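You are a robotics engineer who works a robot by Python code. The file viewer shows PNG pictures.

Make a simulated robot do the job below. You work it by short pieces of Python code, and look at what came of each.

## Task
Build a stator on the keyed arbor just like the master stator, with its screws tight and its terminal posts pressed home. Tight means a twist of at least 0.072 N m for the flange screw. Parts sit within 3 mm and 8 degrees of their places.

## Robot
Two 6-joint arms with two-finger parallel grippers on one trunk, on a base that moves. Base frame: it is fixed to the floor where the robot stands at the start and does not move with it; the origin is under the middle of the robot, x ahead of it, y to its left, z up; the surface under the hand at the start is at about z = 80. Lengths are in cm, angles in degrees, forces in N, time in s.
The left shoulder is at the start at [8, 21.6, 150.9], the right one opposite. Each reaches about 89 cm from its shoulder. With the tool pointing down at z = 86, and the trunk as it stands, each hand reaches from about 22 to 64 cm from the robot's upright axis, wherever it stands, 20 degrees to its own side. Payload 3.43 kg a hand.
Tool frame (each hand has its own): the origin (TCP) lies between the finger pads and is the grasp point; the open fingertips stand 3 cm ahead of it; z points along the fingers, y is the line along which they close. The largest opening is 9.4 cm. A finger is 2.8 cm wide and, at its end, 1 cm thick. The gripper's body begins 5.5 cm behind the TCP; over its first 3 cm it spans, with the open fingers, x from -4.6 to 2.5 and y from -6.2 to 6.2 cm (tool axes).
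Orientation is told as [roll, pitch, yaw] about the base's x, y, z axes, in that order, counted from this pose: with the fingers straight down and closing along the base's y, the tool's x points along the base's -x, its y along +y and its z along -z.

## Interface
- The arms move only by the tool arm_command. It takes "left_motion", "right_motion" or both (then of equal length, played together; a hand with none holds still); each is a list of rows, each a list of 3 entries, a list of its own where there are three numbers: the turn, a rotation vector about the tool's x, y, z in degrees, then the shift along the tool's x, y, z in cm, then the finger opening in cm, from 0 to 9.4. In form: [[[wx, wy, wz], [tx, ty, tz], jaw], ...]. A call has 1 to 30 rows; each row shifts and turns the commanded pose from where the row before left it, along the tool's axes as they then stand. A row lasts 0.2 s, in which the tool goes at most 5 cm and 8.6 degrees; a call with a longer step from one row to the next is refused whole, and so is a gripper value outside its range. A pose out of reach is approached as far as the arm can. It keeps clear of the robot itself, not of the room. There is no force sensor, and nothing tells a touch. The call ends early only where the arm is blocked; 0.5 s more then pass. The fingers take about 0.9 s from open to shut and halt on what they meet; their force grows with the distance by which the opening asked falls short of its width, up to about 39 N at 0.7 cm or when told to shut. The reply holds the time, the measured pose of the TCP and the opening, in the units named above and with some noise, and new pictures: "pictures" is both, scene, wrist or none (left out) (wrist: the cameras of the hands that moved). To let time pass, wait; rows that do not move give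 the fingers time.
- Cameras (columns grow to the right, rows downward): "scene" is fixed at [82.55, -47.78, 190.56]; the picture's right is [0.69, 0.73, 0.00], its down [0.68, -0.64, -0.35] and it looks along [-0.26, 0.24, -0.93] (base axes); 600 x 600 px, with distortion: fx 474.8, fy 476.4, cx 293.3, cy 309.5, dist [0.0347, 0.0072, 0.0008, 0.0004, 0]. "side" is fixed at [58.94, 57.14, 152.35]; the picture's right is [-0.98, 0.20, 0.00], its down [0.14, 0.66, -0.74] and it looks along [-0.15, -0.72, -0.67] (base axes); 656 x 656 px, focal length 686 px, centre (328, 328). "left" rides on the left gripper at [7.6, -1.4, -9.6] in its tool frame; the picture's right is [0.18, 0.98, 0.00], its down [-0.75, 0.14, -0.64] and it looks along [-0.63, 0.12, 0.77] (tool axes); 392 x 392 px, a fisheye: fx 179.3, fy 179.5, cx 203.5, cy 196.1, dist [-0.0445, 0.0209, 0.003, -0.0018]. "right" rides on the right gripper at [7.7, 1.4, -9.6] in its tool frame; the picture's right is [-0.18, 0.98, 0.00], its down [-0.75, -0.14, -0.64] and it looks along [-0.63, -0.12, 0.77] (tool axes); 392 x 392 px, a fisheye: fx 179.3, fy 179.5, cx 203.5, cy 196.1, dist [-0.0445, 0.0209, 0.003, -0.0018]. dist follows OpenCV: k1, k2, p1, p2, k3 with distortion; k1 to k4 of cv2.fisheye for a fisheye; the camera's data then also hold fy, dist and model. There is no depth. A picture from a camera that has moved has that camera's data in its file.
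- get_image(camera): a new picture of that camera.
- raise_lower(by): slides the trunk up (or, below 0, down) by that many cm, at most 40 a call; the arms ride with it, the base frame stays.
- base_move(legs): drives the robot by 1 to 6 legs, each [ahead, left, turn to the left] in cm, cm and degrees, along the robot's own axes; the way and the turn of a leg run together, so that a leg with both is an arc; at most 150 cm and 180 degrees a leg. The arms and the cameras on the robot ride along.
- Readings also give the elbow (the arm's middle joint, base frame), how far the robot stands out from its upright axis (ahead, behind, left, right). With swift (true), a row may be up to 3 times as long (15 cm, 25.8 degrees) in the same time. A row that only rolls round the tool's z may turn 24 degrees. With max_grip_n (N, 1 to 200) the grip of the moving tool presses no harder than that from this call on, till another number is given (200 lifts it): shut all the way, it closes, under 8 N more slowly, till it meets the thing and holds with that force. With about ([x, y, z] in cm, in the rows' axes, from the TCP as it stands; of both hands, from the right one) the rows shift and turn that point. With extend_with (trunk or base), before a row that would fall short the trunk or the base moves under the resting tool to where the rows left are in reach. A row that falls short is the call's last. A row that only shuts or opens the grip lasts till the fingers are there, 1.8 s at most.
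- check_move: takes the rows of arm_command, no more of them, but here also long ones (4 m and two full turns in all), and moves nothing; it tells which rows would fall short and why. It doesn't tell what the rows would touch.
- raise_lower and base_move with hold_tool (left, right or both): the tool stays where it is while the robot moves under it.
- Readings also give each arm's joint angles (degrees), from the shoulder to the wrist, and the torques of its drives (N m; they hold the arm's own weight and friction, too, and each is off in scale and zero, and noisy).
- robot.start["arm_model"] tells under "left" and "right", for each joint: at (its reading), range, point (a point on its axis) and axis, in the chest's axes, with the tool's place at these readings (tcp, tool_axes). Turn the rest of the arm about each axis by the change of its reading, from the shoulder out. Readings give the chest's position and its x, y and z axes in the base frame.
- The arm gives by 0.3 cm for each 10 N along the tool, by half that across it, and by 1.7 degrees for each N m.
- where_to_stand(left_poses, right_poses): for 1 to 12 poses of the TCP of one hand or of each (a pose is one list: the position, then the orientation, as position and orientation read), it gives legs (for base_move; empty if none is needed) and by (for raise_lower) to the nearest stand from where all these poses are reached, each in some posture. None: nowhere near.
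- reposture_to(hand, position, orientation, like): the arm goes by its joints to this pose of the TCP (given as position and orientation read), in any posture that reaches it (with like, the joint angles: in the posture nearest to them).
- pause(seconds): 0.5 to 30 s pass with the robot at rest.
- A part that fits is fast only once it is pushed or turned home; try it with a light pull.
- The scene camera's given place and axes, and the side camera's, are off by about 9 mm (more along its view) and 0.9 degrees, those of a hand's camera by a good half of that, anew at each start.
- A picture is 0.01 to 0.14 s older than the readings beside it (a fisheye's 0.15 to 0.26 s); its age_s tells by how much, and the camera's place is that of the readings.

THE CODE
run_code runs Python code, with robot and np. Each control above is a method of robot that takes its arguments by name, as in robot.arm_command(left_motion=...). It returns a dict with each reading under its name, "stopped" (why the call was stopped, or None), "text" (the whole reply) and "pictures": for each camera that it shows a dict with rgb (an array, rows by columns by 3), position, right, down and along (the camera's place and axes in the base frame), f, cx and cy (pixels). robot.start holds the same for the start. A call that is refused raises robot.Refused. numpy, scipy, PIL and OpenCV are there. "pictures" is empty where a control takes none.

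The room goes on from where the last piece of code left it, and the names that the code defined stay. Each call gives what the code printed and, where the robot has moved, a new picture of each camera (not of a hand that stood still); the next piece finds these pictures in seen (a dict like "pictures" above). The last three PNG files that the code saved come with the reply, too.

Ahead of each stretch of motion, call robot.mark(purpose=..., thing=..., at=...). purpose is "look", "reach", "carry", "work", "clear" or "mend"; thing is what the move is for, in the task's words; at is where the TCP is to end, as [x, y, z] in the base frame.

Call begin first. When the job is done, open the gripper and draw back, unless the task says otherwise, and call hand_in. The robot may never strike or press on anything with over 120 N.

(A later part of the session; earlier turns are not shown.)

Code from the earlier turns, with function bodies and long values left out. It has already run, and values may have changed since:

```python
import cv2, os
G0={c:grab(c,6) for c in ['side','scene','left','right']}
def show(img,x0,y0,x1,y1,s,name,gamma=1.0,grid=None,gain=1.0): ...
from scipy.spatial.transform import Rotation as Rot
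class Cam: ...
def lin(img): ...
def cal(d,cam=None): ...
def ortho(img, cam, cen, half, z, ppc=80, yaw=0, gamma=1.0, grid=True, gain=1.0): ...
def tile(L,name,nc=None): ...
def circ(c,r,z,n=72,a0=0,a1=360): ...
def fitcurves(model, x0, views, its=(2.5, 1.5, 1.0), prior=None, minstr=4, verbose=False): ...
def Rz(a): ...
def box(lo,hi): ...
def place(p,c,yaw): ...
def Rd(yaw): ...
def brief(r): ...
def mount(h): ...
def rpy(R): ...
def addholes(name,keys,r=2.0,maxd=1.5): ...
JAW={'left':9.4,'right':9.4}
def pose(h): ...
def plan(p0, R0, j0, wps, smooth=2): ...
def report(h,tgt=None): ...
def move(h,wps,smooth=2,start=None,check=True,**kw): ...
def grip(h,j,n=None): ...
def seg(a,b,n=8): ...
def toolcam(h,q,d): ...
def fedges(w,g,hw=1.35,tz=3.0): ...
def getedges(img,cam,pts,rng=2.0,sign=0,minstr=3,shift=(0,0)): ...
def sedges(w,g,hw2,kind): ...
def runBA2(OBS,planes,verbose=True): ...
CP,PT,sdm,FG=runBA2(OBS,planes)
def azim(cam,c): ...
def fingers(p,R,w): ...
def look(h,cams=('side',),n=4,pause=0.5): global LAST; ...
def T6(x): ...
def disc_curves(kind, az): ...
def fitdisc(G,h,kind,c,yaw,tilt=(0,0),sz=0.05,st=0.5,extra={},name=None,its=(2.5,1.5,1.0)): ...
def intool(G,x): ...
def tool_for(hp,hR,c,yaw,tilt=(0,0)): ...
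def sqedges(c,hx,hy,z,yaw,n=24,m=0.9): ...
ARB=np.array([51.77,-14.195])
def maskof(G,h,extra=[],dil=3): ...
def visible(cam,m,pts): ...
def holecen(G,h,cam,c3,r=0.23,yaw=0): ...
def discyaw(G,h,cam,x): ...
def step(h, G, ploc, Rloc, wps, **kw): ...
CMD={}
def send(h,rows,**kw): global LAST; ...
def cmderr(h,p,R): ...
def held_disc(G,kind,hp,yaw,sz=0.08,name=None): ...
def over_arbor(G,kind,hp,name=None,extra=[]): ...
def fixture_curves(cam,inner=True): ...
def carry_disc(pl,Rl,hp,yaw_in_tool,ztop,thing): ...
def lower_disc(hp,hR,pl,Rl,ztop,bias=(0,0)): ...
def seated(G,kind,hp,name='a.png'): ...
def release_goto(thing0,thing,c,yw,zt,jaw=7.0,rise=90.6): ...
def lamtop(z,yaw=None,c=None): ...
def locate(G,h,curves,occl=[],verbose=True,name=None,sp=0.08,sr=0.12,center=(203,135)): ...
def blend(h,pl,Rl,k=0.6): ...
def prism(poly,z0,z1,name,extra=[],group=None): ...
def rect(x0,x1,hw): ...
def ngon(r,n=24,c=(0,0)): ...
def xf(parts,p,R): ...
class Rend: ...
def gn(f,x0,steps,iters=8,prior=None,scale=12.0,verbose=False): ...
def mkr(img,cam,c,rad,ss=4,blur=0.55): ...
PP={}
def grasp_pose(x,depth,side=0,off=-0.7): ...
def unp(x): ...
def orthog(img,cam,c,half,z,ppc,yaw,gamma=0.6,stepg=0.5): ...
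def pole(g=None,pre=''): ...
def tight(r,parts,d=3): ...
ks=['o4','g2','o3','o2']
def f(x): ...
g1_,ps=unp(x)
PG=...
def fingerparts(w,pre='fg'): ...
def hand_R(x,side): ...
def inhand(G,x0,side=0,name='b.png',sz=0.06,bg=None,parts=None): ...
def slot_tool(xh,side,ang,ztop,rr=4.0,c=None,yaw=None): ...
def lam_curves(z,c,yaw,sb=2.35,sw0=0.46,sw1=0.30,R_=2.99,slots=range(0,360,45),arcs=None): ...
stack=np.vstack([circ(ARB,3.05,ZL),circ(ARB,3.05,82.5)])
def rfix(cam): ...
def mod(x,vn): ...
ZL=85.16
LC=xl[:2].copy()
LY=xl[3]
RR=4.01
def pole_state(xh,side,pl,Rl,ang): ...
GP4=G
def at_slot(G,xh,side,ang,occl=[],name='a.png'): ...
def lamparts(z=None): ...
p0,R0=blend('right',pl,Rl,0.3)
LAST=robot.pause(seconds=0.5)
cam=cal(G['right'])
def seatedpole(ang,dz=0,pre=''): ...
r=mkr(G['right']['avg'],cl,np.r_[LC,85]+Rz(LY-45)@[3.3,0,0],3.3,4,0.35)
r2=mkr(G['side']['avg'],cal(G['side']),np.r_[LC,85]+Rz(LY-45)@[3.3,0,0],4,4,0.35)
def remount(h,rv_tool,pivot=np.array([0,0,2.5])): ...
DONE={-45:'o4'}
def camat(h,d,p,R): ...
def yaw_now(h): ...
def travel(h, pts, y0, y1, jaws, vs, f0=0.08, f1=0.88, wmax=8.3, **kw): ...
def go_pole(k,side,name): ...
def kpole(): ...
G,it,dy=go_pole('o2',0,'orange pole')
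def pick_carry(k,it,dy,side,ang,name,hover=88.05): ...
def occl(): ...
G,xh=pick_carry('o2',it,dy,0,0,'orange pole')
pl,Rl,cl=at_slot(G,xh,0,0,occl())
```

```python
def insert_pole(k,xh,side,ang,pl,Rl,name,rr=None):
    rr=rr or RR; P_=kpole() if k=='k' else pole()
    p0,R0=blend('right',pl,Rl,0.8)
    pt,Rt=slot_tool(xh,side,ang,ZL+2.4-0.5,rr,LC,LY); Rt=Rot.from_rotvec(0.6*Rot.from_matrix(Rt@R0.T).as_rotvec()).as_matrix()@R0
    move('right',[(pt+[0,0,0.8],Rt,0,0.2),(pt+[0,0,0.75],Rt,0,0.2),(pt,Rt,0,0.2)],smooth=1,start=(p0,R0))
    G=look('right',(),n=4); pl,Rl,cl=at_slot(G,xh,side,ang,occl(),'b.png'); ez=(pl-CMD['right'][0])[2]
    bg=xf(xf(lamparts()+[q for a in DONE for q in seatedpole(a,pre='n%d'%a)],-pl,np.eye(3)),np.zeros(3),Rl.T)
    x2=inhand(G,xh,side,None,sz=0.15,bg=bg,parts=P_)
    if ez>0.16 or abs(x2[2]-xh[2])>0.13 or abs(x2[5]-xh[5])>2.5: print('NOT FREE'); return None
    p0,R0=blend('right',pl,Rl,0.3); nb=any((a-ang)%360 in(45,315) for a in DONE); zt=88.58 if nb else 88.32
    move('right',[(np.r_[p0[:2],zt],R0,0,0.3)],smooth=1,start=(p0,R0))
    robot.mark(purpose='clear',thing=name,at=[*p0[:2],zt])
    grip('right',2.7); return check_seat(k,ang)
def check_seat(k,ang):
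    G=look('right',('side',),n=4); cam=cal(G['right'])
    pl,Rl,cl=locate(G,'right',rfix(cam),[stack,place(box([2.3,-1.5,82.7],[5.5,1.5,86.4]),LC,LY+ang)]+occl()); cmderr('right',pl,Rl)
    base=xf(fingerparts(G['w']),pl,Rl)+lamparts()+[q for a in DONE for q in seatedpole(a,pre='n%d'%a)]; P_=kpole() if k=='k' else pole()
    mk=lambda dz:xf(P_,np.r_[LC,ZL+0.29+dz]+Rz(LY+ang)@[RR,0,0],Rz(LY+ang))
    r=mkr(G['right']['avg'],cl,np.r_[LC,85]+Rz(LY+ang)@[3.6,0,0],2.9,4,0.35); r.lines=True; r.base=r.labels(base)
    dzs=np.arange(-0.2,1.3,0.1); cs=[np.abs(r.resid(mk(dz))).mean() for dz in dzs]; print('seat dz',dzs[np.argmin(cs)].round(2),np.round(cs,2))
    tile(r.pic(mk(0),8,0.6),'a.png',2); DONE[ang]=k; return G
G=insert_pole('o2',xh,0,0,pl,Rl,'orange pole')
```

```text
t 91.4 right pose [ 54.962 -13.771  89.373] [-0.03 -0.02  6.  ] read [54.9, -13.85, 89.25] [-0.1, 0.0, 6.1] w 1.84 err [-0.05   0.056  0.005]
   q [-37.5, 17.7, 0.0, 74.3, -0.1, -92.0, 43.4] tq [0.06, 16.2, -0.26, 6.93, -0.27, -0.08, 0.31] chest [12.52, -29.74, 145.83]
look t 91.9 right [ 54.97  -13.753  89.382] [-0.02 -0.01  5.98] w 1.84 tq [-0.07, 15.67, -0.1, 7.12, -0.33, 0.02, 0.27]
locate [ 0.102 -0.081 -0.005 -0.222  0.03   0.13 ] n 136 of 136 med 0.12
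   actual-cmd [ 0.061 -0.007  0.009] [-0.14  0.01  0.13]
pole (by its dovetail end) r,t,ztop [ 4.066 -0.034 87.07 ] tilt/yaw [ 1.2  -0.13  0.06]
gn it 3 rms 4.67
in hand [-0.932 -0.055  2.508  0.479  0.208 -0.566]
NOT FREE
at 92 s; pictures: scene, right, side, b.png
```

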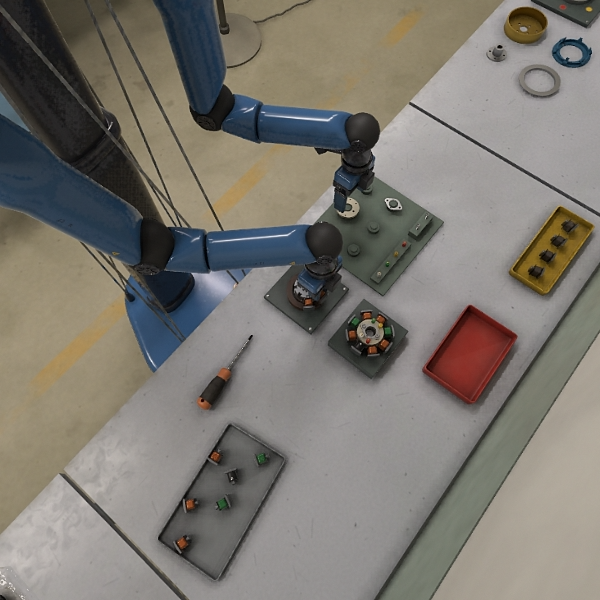

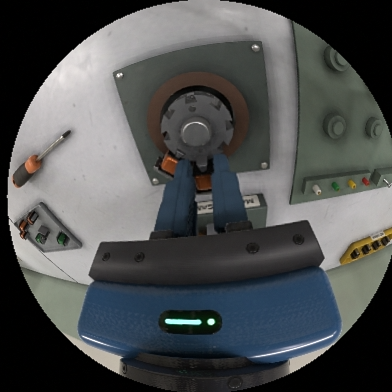

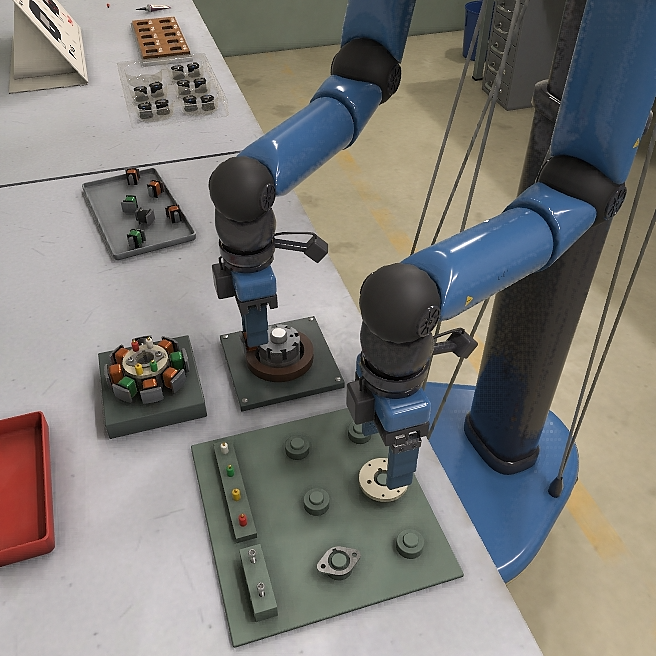

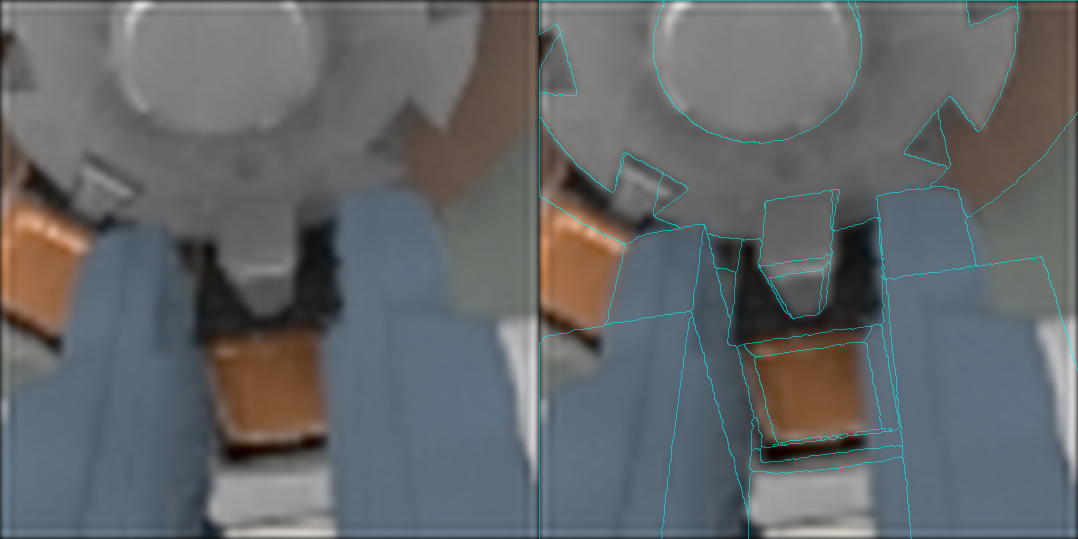

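```python
def held_shift(Ga,Gb,xh,side):
    cam=toolcam('right',CP['right'],Ga['right']); uv=cam.proj(place(box([-.9,-.7,0],[.9,.5,-.01]),[0,0,0],0)@hand_R(xh,side).T+xh[:3]); a=np.floor(uv.min(0)).astype(int)-[0,3]; b=np.ceil(uv.max(0)).astype(int)+[0,3]
    A_=Ga['right']['avg']; B_=Gb['right']['avg']; t=A_[a[1]:b[1],a[0]:b[0]]; t=(t-t.mean())/t.std(); best=[]
    for dy in np.arange(-3,3.1,.25):
        q=cv2.warpAffine(B_,np.float32([[1,0,0],[0,1,-dy]]),(392,392))[a[1]:b[1],a[0]:b[0]]; q=(q-q.mean())/q.std(); best.append((((q-t)**2).mean(),dy))
    print('held shift px',min(best)[1],'mismatch',round(float(min(best)[0]),3)); return min(best)[1]
def finish_pole(k,ang,pl,Rl,name):
    p0,R0=blend('right',pl,Rl,0.3); nb=any((a-ang)%360 in(45,315) for a in DONE); zt=88.58 if nb else 88.32
    move('right',[(np.r_[p0[:2],zt],R0,0,0.3)],smooth=1,start=(p0,R0))
    robot.mark(purpose='clear',thing=name,at=[*p0[:2],zt])
    grip('right',2.7); return check_seat(k,ang)
def insert_pole(G1_,k,xh,side,ang,pl,Rl,name,rr=None):
    rr=rr or RR; p0,R0=blend('right',pl,Rl,0.8)
    pt,Rt=slot_tool(xh,side,ang,ZL+2.4-0.5,rr,LC,LY); Rt=Rot.from_rotvec(0.6*Rot.from_matrix(Rt@R0.T).as_rotvec()).as_matrix()@R0
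    move('right',[(pt+[0,0,0.8],Rt,0,0.2),(pt+[0,0,0.75],Rt,0,0.2),(pt,Rt,0,0.2)],smooth=1,start=(p0,R0))
    G=look('right',(),n=4); pl,Rl,cl=at_slot(G,xh,side,ang,occl(),'b.png'); ez=(pl-CMD['right'][0])[2]
    sh=held_shift(G1_,G,xh,side)
    if ez>0.16 or abs(sh)>0.8: print('NOT FREE'); return G
    return finish_pole(k,ang,pl,Rl,name)
print(G)
Gn=look('right',(),n=3,pause=0); pl,Rl,cl=at_slot(Gn,xh,0,0,occl(),'b.png')
G=finish_pole('o2',0,pl,Rl,'orange pole')
```

```text
None
look t 91.9 right [ 54.97  -13.753  89.382] [-0.02 -0.01  5.98] w 1.84 tq [-0.07, 15.67, -0.1, 7.12, -0.33, 0.02, 0.27]
locate [ 0.099 -0.083 -0.005 -0.217  0.018  0.131] n 136 of 136 med 0.14
   actual-cmd [ 0.058 -0.009  0.009] [-0.13 -0.    0.14]
pole (by its dovetail end) r,t,ztop [ 4.064 -0.035 87.07 ] tilt/yaw [ 1.2  -0.15  0.06]
t 93.1 right pose [ 54.98  -13.773  88.433] [-0.03  0.06  6.06] read [54.78, -13.7, 88.51] [-0.1, 0.1, 6.1] w 1.84 err [-0.049  0.056 -0.147]
   q [-37.5, 17.9, 0.0, 72.5, -0.1, -90.4, 43.5] tq [-0.13, 16.18, -0.12, 7.29, -0.32, 0.04, 0.23] chest [12.53, -29.72, 145.83]
t 93.8 right pose [ 54.972 -13.679  88.545] [-0.05  0.05  6.12] read [54.95, -13.75, 88.58] [0.0, 0.0, 6.0] w 2.72 
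   q [-37.5, 18.0, 0.0, 72.5, -0.1, -90.5, 43.5] tq [-0.19, 15.38, -0.15, 6.81, -0.33, -0.01, 0.24] chest [12.52, -29.73, 145.84]
look t 94.3 right [ 54.971 -13.69   88.534] [-0.06  0.06  6.12] w 2.72 tq [-0.2, 15.41, -0.15, 6.89, -0.34, 0.01, 0.26]
locate [ 0.12  -0.078  0.077 -0.085 -0.062  0.04 ] n 134 of 136 med 0.13
   actual-cmd [0.061 0.061 0.03 ] [-0.01 -0.02  0.15]
seat dz 0.0 [6.74 6.46 6.26 6.41 6.68 6.87 6.93 6.98 7.02 7.06 7.18 7.37 7.52 7.59 7.51]
at 94 s; pictures: scene, right, side, b.png, a.png
```

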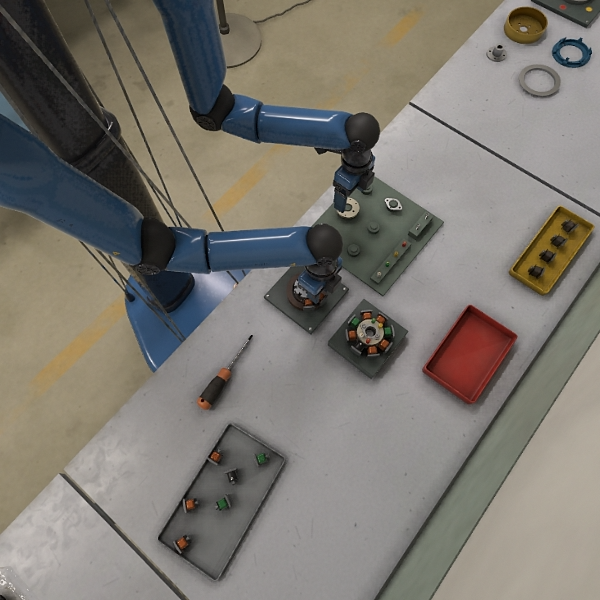

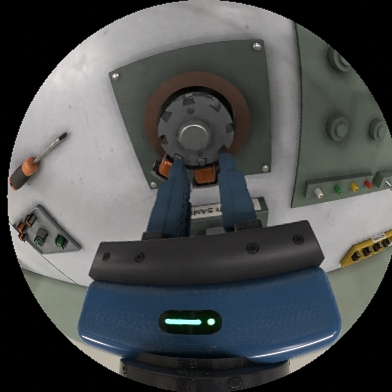

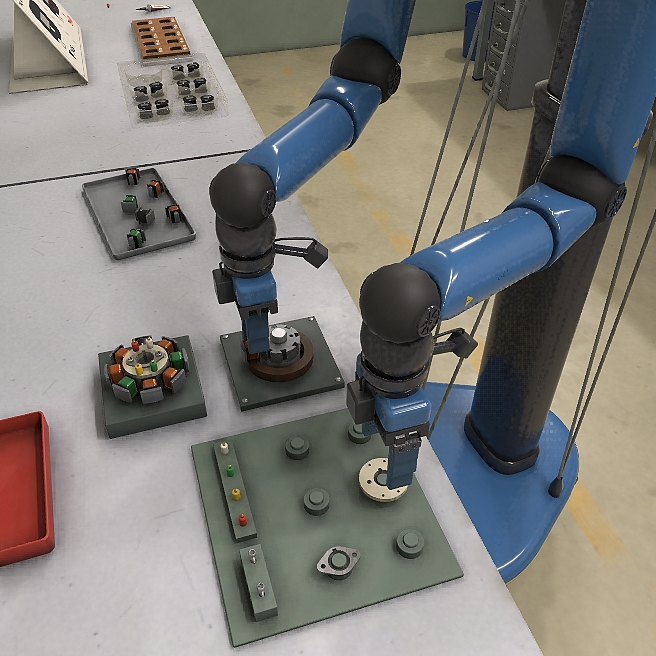

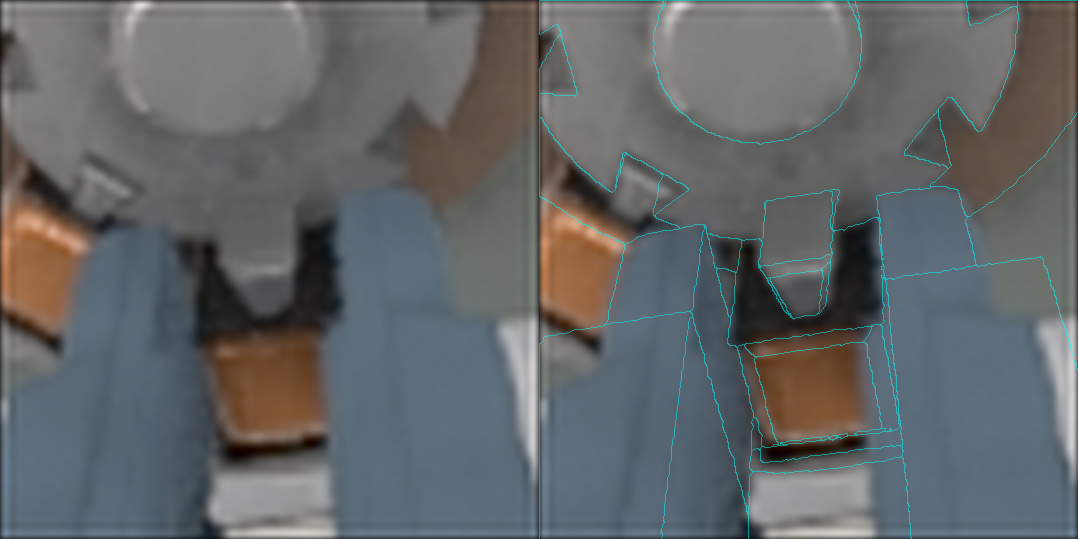

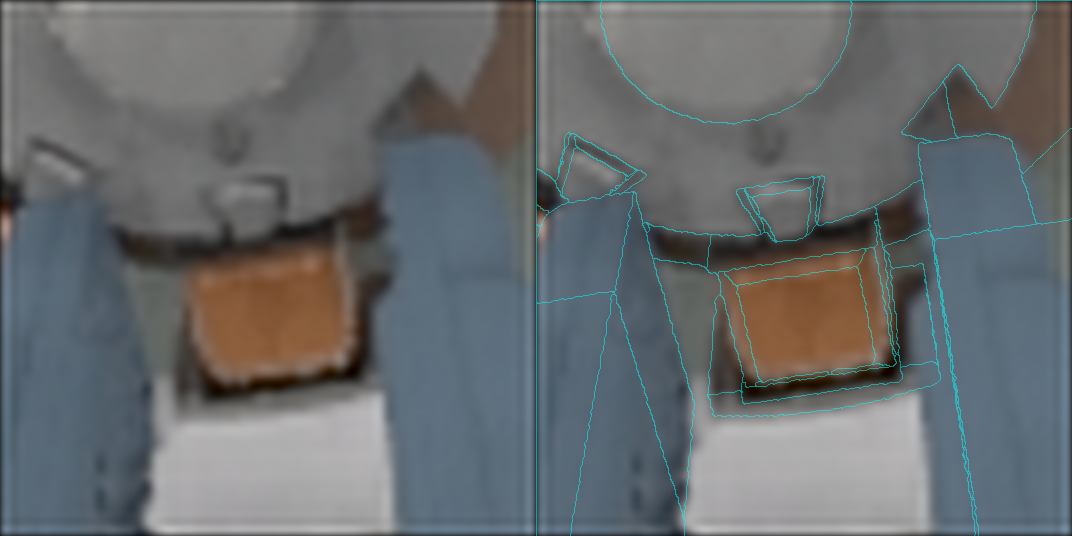

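```python
G,it,dy=go_pole('g2',0,'green pole')
if abs(dy)<5 and np.abs(it-[-.6,0,3.8]).max()<0.5:
    G,xh=pick_carry('g2',it,dy,0,45,'green pole')
    pl,Rl,cl=at_slot(G,xh,0,45,occl(),'c.png')
```

```text
t 98.0 right pose [ 73.147 -60.539  86.78 ] [ 0.25 -0.19 73.83] read [73.14, -60.59, 86.64] [0.2, -0.3, 73.9] w 3.12 err [-0.041  0.057 -0.13 ]
   q [25.5, 24.9, 0.0, 58.6, 0.3, -83.7, -87.4] tq [-0.4, 16.99, -0.07, 6.96, -0.44, 0.04, 0.31] chest [12.53, -29.74, 145.83]
look t 98.5 right [ 73.124 -60.507  86.777] [ 0.22 -0.17 73.8 ] w 3.12 tq [-0.4, 17.0, -0.35, 6.89, -0.38, 0.01, 0.27]
gn it 3 rms 6.87
pole [ 73.396 -60.174  74.149] was [ 73.352 -60.019  83.11   74.034] in tool [-0.441 -0.114  3.756] dyaw 0.11478555648773181
t 100.0 right pose [ 73.272 -60.634  85.004] [ 0.3  -0.08 74.33] read [73.2, -60.75, 85.0] [0.2, -0.2, 74.5] w 3.12 err [ 0.018  0.146 -0.351]
   q [25.6, 26.0, 0.0, 53.8, 0.2, -80.1, -88.0] tq [-0.24, 18.16, 0.05, 6.38, -0.36, 0.09, 0.27] chest [12.54, -29.74, 145.83]
t 101.2 right pose [ 73.165 -60.726  85.104] [ 0.21 -0.15 74.37] read [73.21, -60.8, 85.03] [0.1, -0.2, 74.5] w 1.78 
   q [25.6, 26.1, 0.0, 53.8, 0.2, -80.1, -88.1] tq [0.32, 16.69, -0.12, 6.56, -0.33, -0.08, 0.22] chest [12.53, -29.73, 145.83]
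look t 101.7 right [ 73.148 -60.728  85.104] [ 0.2  -0.14 74.35] w 1.78 tq [0.04, 16.8, -0.16, 6.46, -0.45, -0.09, 0.26]
gn it 5 rms 4.14
in hand [-0.627 -0.024  2.251  0.802  0.26   0.883]
t 105.7 right pose [ 53.803 -11.433  90.259] [ 0.42 -0.07 52.1 ] read [53.89, -11.49, 90.32] [0.3, -0.1, 52.0] w 1.78 err [-0.137  0.013 -0.022]
   q [-40.2, 19.6, 0.0, 73.3, 0.4, -92.8, 0.2] tq [-0.57, 16.8, 0.12, 6.97, -0.35, 0.08, 0.28] chest [12.55, -29.72, 145.83]
look t 106.2 right [ 53.794 -11.443  90.279] [ 0.39 -0.07 52.13] w 1.78 tq [-0.12, 16.05, -0.06, 7.13, -0.32, -0.02, 0.23]
locate [ 0.078  0.04   0.129 -0.088 -0.442 -0.03 ] n 119 of 119 med 0.11
   actual-cmd [-0.067  0.043  0.128] [ 0.2  -0.18  0.03]
pole (by its dovetail end) r,t,ztop [ 4.073  0.078 88.174] tilt/yaw [-0.27  0.61  0.03]
at 106 s; pictures: scene, right, side, a.png, b.png, c.png
```

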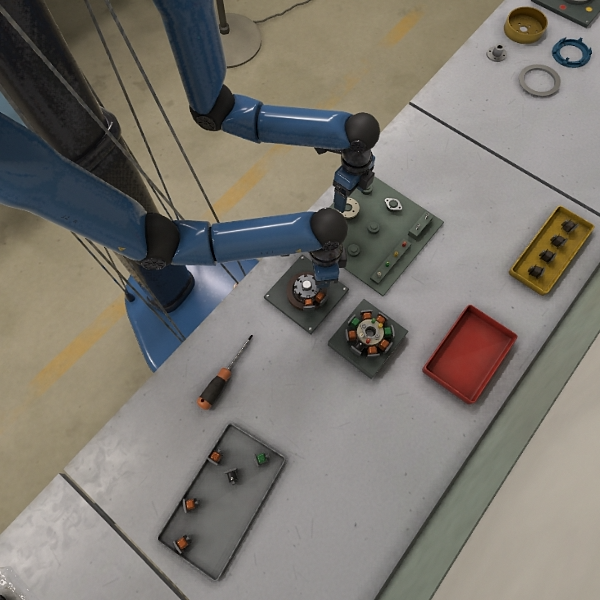

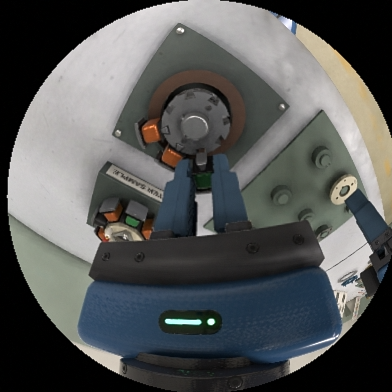

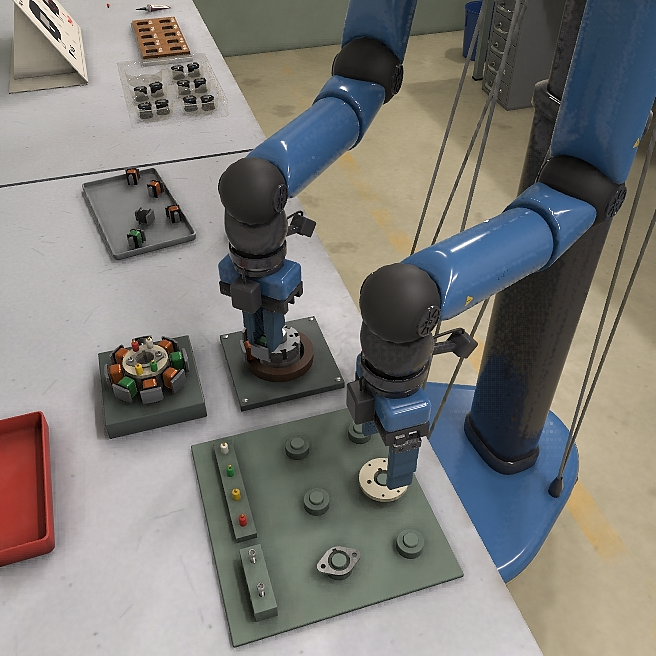

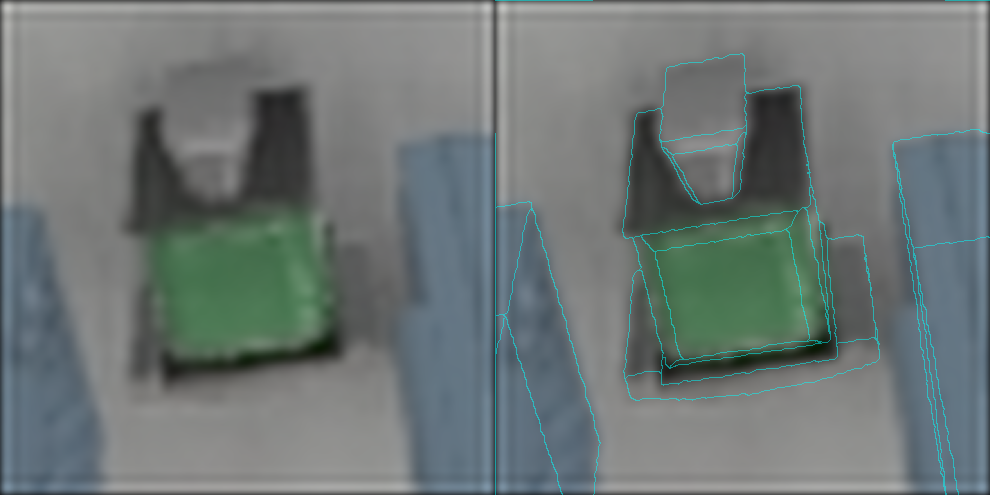

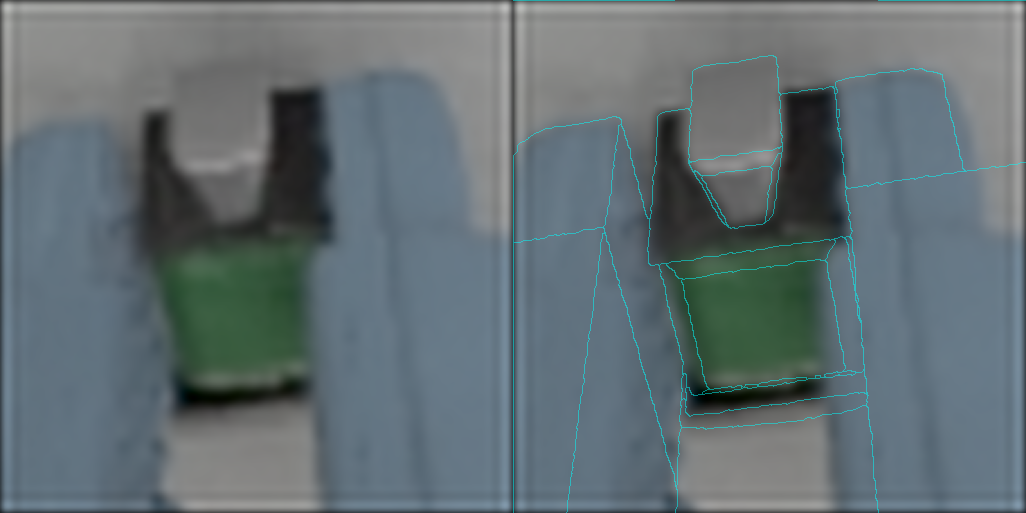

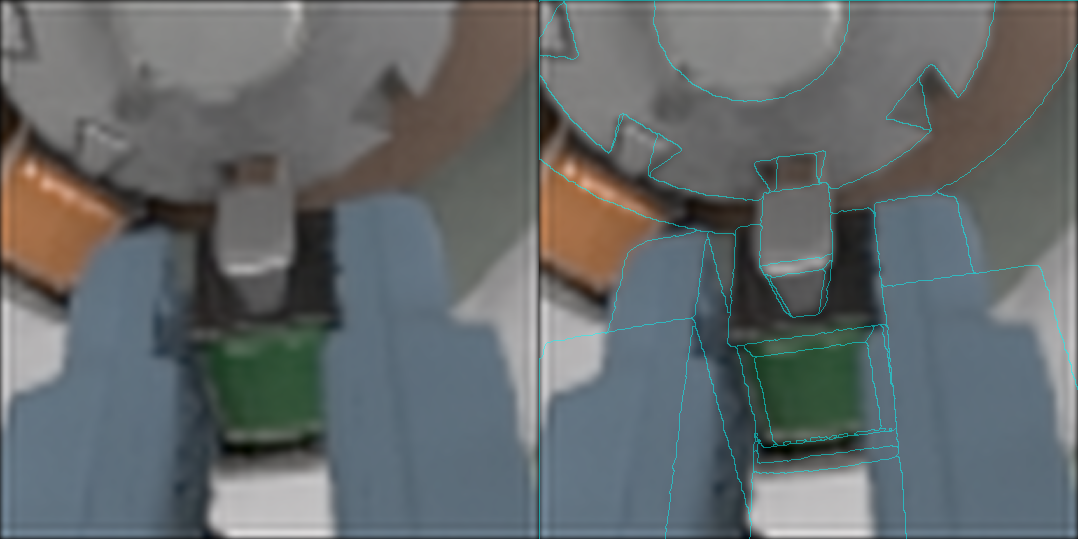

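```python
def refit_lam(G,cl,extra):
    m=maskof(G,'right',extra,dil=2); img=G['right']['avg']; x0=np.array([*LC,LY]); free=[a for a in range(0,360,45) if not any((a-d)%360==0 for d in DONE)]
    az=azim(cl,LC)-LY; arcs=[a for a in range(0,360,45) if abs((a+22.5-az)%360-180)<115]
    mk=lambda x:lam_curves(ZL,x[:2],x[2],2.368,.496,.285,2.978,slots=free,arcs=arcs)+[circ(place([s*1.85,0,0],x[:2],x[2]),0.235,ZL,12) for s in(1,-1)]
    vis=[visible(cl,m,c) for c in mk(x0)]; keep=[i for i,v in enumerate(vis) if v.all()]
    x=fitcurves(lambda x,vn:[(mk(x)[i],0,None) for i in keep],x0,{'r':(img,cl)},(1.2,1.0),prior=lambda x:(x-x0)/[.03,.03,.7]*.5,minstr=2,verbose=True); print('lam',x,x-x0); return x
heldp=np.vstack([q['V'] for q in xf(xf(pole(),xh[:3],hand_R(xh,0)),pl,Rl)])
x=refit_lam(G,cl,[heldp]+occl()+[np.vstack([circ(ARB,1.15,86.23),circ(ARB,1.15,ZL)])])
LC=x[:2].copy(); LY=x[2]; pole_state(xh,0,pl,Rl,45)
G=insert_pole(G,'g2',xh,0,45,pl,Rl,'green pole')
```

```text
n 88 med 0.123
lam [ 51.808 -14.158   6.29 ] [0.019 0.011 0.022]
pole (by its dovetail end) r,t,ztop [ 4.053  0.085 88.174] tilt/yaw [-0.27  0.61  0.01]
t 108.0 right pose [ 53.93  -11.314  89.536] [ 0.3  -0.25 52.06] read [53.93, -11.56, 89.74] [0.2, -0.3, 52.0] w 1.79 err [0.004 0.159 0.246]
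   q [-40.2, 19.8, 0.0, 71.7, 0.3, -91.3, 0.1] tq [-0.42, 12.13, 0.03, 3.74, -0.24, 0.08, 0.28] chest [12.45, -29.76, 145.84]
look t 108.5 right [ 53.945 -11.295  89.514] [ 0.3  -0.31 52.07] w 1.79 tq [-0.22, 11.73, -0.09, 4.14, -0.22, -0.04, 0.29]
locate [ 0.064 -0.062  0.239 -0.031 -0.474  0.003] n 123 of 124 med 0.14
   actual-cmd [0.084 0.115 0.463] [ 0.33 -0.37 -0.02]
pole (by its dovetail end) r,t,ztop [ 4.199  0.001 87.516] tilt/yaw [-0.34  0.3  -0.02]
held shift px 0.25 mismatch 0.076
NOT FREE
at 108 s; pictures: scene, right, side, b.png
```

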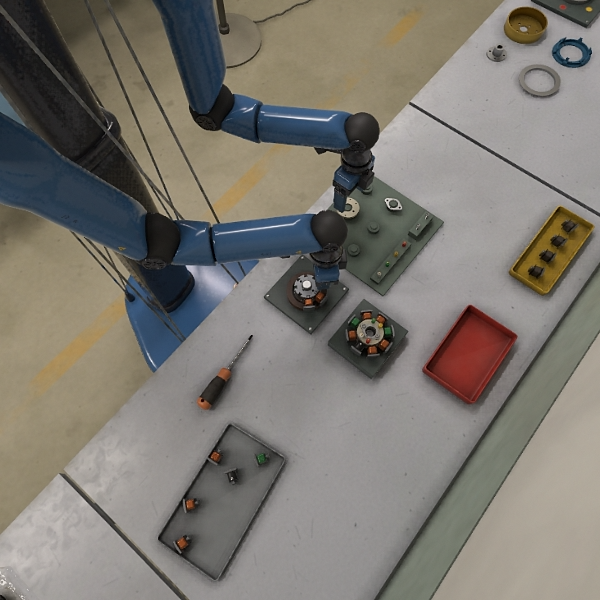

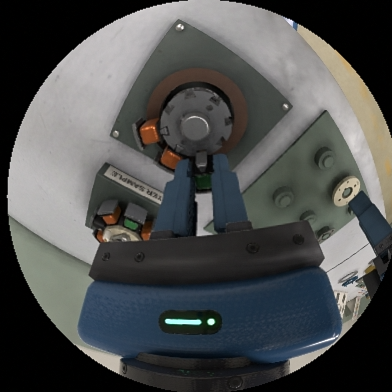

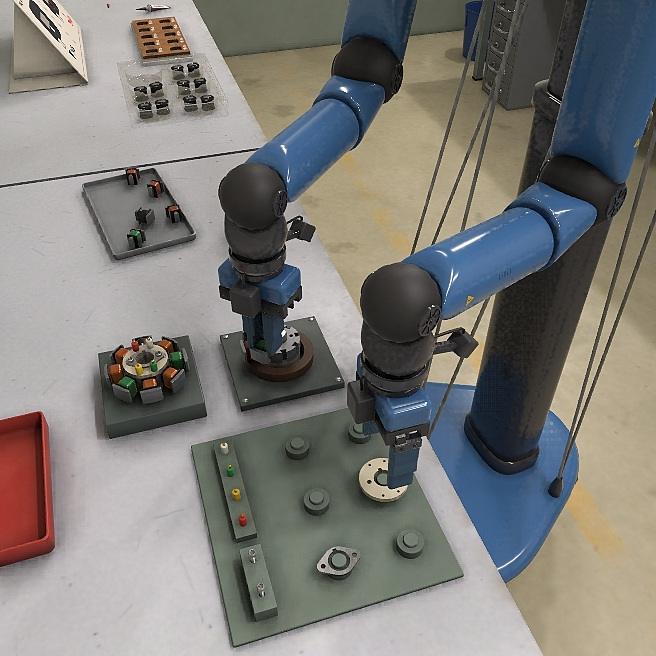

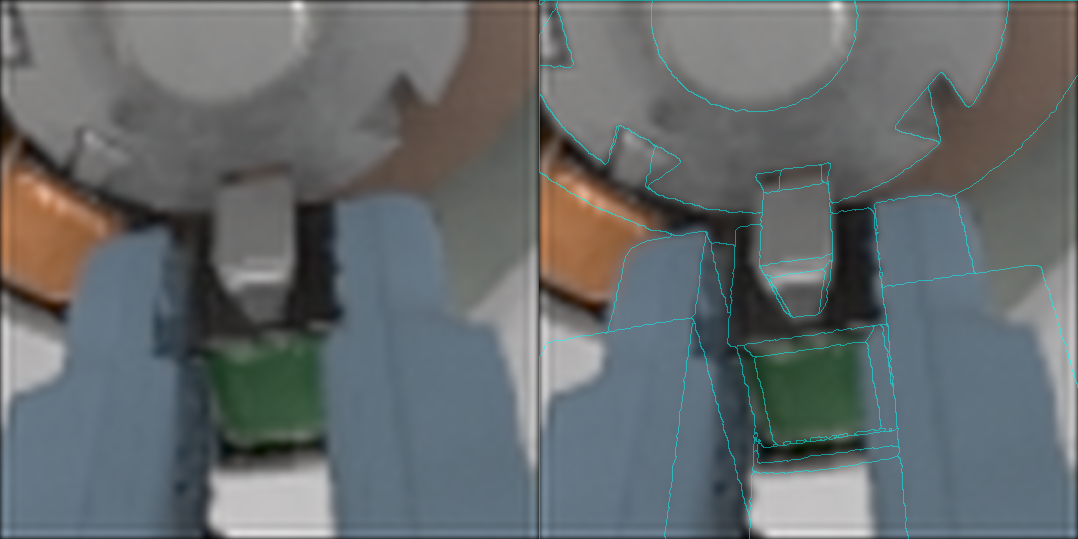

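```python
Gj=G
robot.mark(purpose='mend',thing='green pole',at=(CMD['right'][0]+[0,0,.7]).tolist())
p0,R0=CMD['right']
move('right',[(p0+[0,0,0.68],R0,0,0.3)],smooth=1,start=(p0,R0))
G=look('right',('side',),n=8); pl,Rl,cl=at_slot(G,xh,0,45,occl(),'c.png')
bg=xf(xf(lamparts()+[q for a in DONE for q in seatedpole(a,pre='n%d'%a)],-pl,np.eye(3)),np.zeros(3),Rl.T)
x2=inhand(G,xh,0,'b.png',sz=0.03,bg=bg); pole_state(x2,0,pl,Rl,45)
show(G['right']['avg'],180,135,225,195,16,'a.png',0.7,5,1.3);
```

```text
t 109.5 right pose [ 53.813 -11.512  89.84 ] [ 0.31 -0.06 52.13] read [53.81, -11.48, 89.85] [0.3, -0.2, 52.2] w 1.79 err [-0.113 -0.039 -0.13 ]
   q [-40.2, 19.5, 0.0, 72.5, 0.3, -92.0, 0.1] tq [-0.22, 17.04, -0.02, 6.8, -0.33, -0.08, 0.24] chest [12.52, -29.74, 145.83]
look t 110.0 right [ 53.836 -11.49   89.842] [ 0.3  -0.07 52.13] w 1.79 tq [-0.12, 16.51, -0.1, 7.09, -0.31, 0.03, 0.26]
locate [ 0.071 -0.005  0.077 -0.025 -0.328 -0.021] n 123 of 123 med 0.12
   actual-cmd [-0.02  -0.022 -0.051] [ 0.15 -0.08  0.02]
pole (by its dovetail end) r,t,ztop [ 4.001  0.004 87.685] tilt/yaw [-0.23  0.63  0.02]
gn it 2 rms 5.88
in hand [-0.641 -0.045  2.23   1.09   0.685  1.689]
pole (by its dovetail end) r,t,ztop [ 3.982 -0.028 87.725] tilt/yaw [-0.65  1.43 -0.27]
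at 110 s; pictures: scene, side, c.png, b.png, a.png
```

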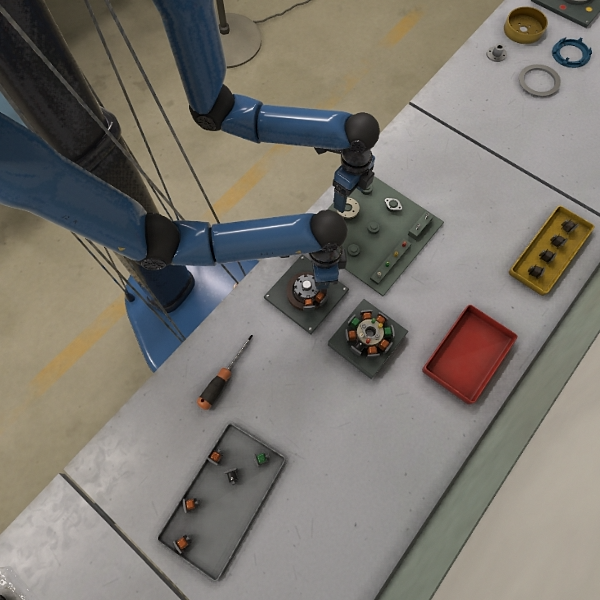

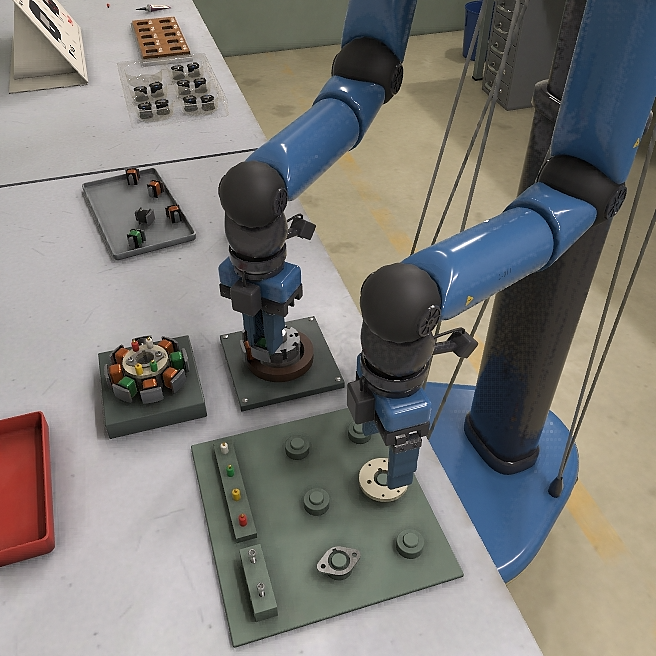

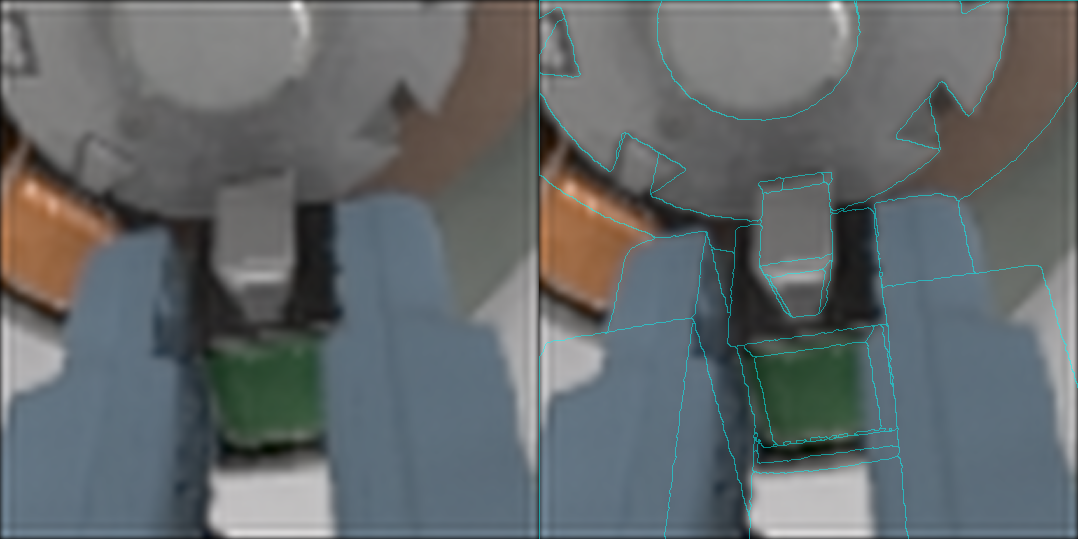

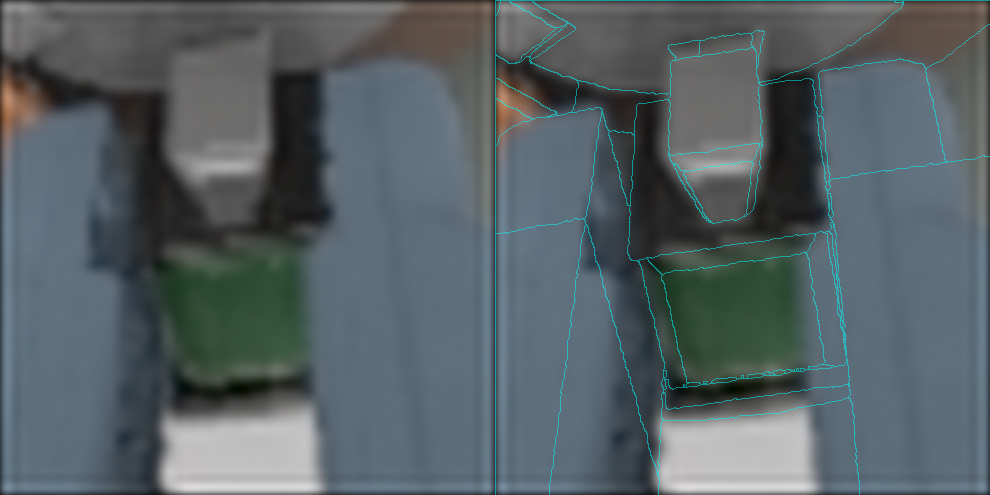

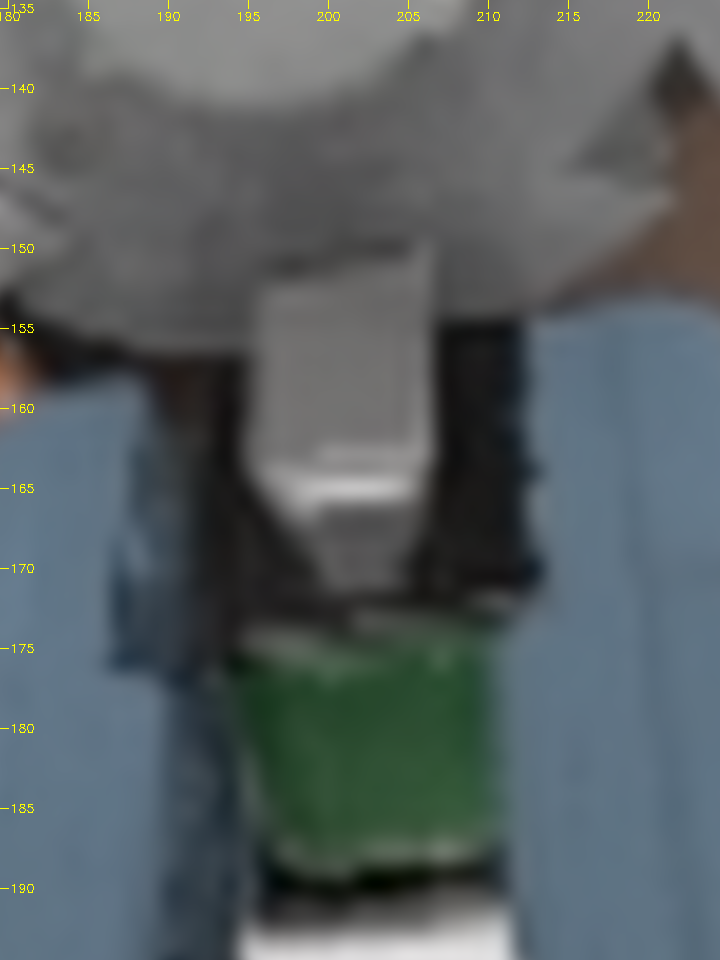

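```python
Gh=G; xh=(xh+x2)/2; xh[5]=x2[5]
robot.mark(purpose='carry',thing='green pole',at=[*CMD['right'][0][:2],88.6])
p0,R0=blend('right',pl,Rl,0.5); print(pole_state(xh,0,p0,R0,45))
move('right',[(p0+[0,0,-0.6],R0,0,0.15)],smooth=1,start=(p0,R0))
G=look('right',(),n=4); pl,Rl,cl=at_slot(G,xh,0,45,occl(),'b.png'); ez=(pl-CMD['right'][0])[2]; sh=held_shift(Gh,G,xh,0)
if ez<0.16 and abs(sh)<0.8: G=finish_pole('g2',45,pl,Rl,'green pole')
```

```text
pole (by its dovetail end) r,t,ztop [ 3.983 -0.014 87.742] tilt/yaw [-0.46  1.52 -0.13]
[ 3.983 -0.014 87.742]
t 111.1 right pose [ 53.906 -11.43   89.525] [ 0.32 -0.17 51.99] read [53.83, -11.54, 89.62] [0.3, -0.2, 52.0] w 1.79 err [-0.011  0.054  0.18 ]
   q [-40.2, 19.7, 0.0, 71.9, 0.3, -91.3, 0.1] tq [-0.44, 13.3, -0.05, 4.58, -0.29, 0.14, 0.28] chest [12.47, -29.76, 145.85]
look t 111.6 right [ 53.905 -11.421  89.524] [ 0.32 -0.16 51.99] w 1.79 tq [-0.37, 13.3, -0.07, 5.04, -0.25, 0.09, 0.25]
locate [ 0.051 -0.012  0.21  -0.049 -0.375  0.096] n 122 of 122 med 0.11
   actual-cmd [0.041 0.05  0.389] [ 0.13 -0.13 -0.01]
pole (by its dovetail end) r,t,ztop [ 4.062 -0.016 87.528] tilt/yaw [-0.48  1.34 -0.15]
held shift px 0.0 mismatch 0.002
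at 112 s; pictures: scene, side, b.png
```

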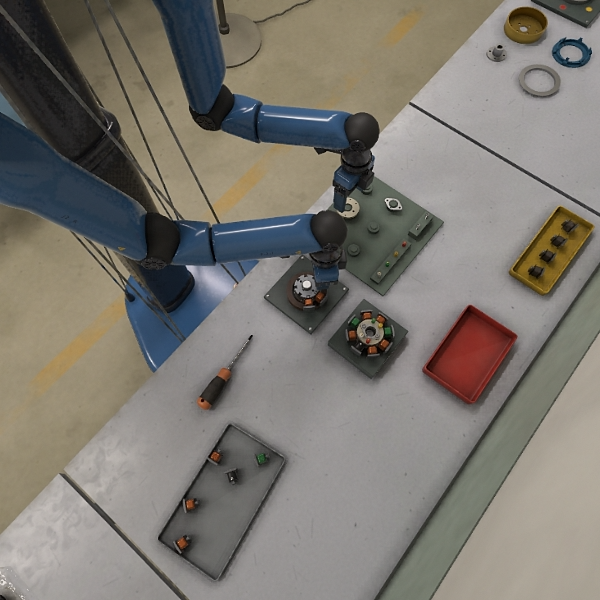

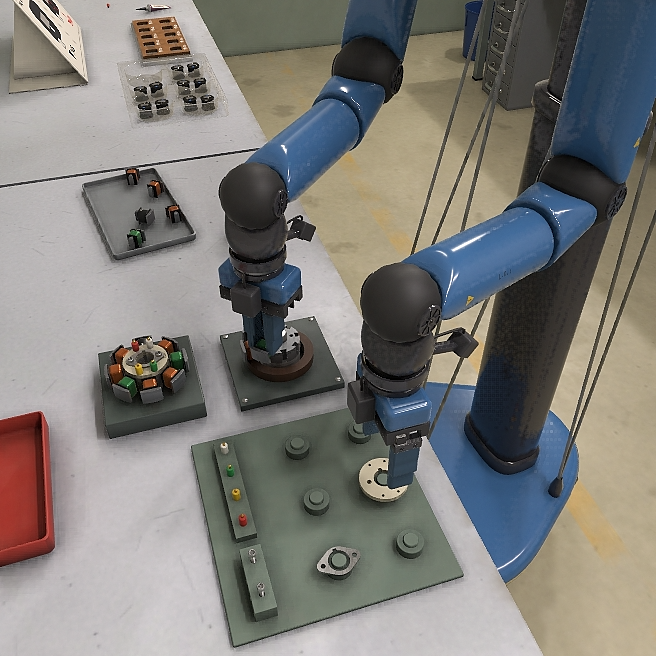

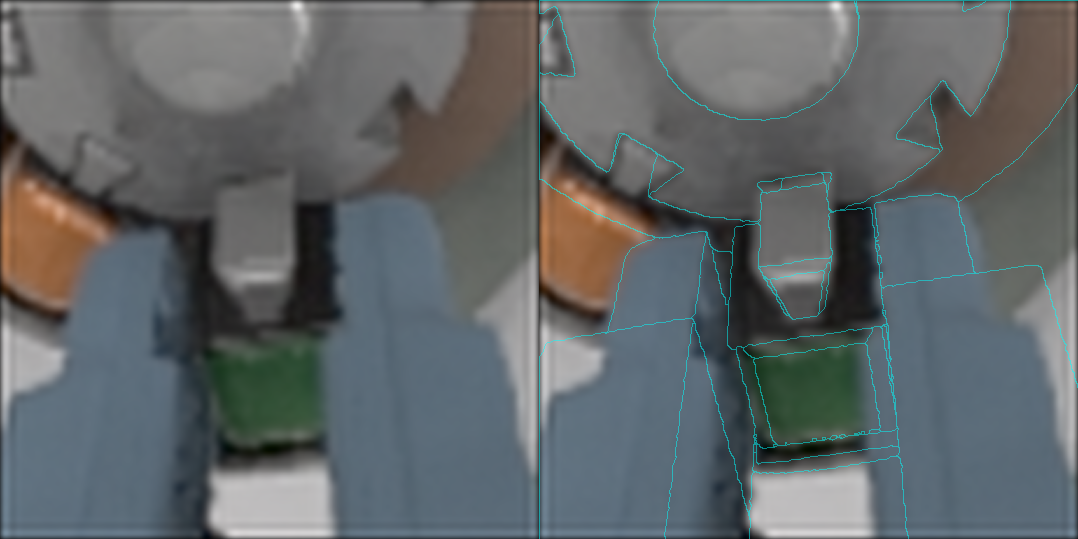

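```python
G=look('right',('side',),n=10,pause=0); GJ2=G
def locR(G,ang,done):
    cam=cal(G['right']); sv=CMD.pop('right')
    try: return locate(G,'right',rfix(cam),[stack,place(box([2.3,-1.5,84.5],[5.5,1.5,88.2]),LC,LY+ang)]+[np.vstack([q['V'] for q in seatedpole(a)]) for a in done])
    finally: CMD['right']=sv
L=[]
for nm,Gx,ang,done in [('p1 in',GP4,-45,[]),('p2 in',Gn,0,[-45]),('g lifted',Gh,45,[-45,0]),('g stuck',GJ2,45,[-45,0])]:
    pl_,Rl_,cl_=locR(Gx,ang,done); c=np.r_[LC,0]+Rz(LY+ang)@[2.6,0,0]
    o=ortho(Gx['right']['avg'],cl_,c,1.6,ZL,160,LY+ang,0.7,False,1.3)
    pts=np.array([[2.965,-.285],[2.368,-.496],[2.368,.496],[2.965,.285]]); q=np.c_[(1.6-pts[:,1])*160,(1.6-(pts[:,0]-2.6))*160]
    for a in q: cv2.circle(o,tuple(np.round(a).astype(int)),2,(0,255,255),-1)
    L.append(o)
    res=[]
    for z in np.arange(85.6,86.9,0.3):
        row=[]
        for s in(1,-1):
            pts=place(seg([2.42,s*.45,z-.1],[2.42,s*.45,z+.1],3),LC,LY+ang); e,n,ok=getedges(lin(Gx['right']['avg'])*600,cl_,pts,1.8,minstr=0.5)
            d=Rz(-(LY+ang))@cl_.ray(e[1]); o_=Rz(-(LY+ang))@(cl_.pos-np.r_[LC,0]); X=o_+d*(2.42-o_[0])/d[0]; row.append(X[1])
        res.append([z,row[0],row[1],np.mean(row)])
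    print(nm); print(np.array(res).T)
tile(L,'a.png',2)
```

```text
look t 111.6 right [ 53.905 -11.421  89.524] [ 0.32 -0.16 51.99] w 1.79 tq [-0.37, 13.3, -0.07, 5.04, -0.25, 0.09, 0.25]
locate [ 0.044 -0.064  0.105  0.058 -0.069  0.01 ] n 141 of 141 med 0.15
p1 in
[[85.6   85.9   86.2   86.5   86.8  ]
 [ 0.41   0.419  0.405  0.394  0.343]
 [-0.475 -0.424 -0.473 -0.456 -0.325]
 [-0.033 -0.002 -0.034 -0.031  0.009]]
locate [ 0.099 -0.082 -0.004 -0.22   0.013  0.132] n 136 of 136 med 0.14
p2 in
[[85.6   85.9   86.2   86.5   86.8  ]
 [ 0.386  0.38   0.382  0.377  0.374]
 [-0.478 -0.51  -0.494 -0.477 -0.371]
 [-0.046 -0.065 -0.056 -0.05   0.002]]
locate [ 0.069 -0.009  0.077 -0.    -0.338 -0.017] n 123 of 123 med 0.12
g lifted
[[85.6   85.9   86.2   86.5   86.8  ]
 [ 0.481  0.459  0.456  0.453  0.455]
 [-0.476 -0.467 -0.44  -0.44  -0.438]
 [ 0.003 -0.004  0.008  0.007  0.009]]
locate [ 0.051 -0.013  0.209 -0.045 -0.379  0.094] n 122 of 122 med 0.12
g stuck
[[85.6   85.9   86.2   86.5   86.8  ]
 [ 0.486  0.464  0.465  0.459  0.462]
 [-0.453 -0.439 -0.423 -0.423 -0.419]
 [ 0.016  0.013  0.021  0.018  0.021]]
at 112 s; pictures: a.png
```

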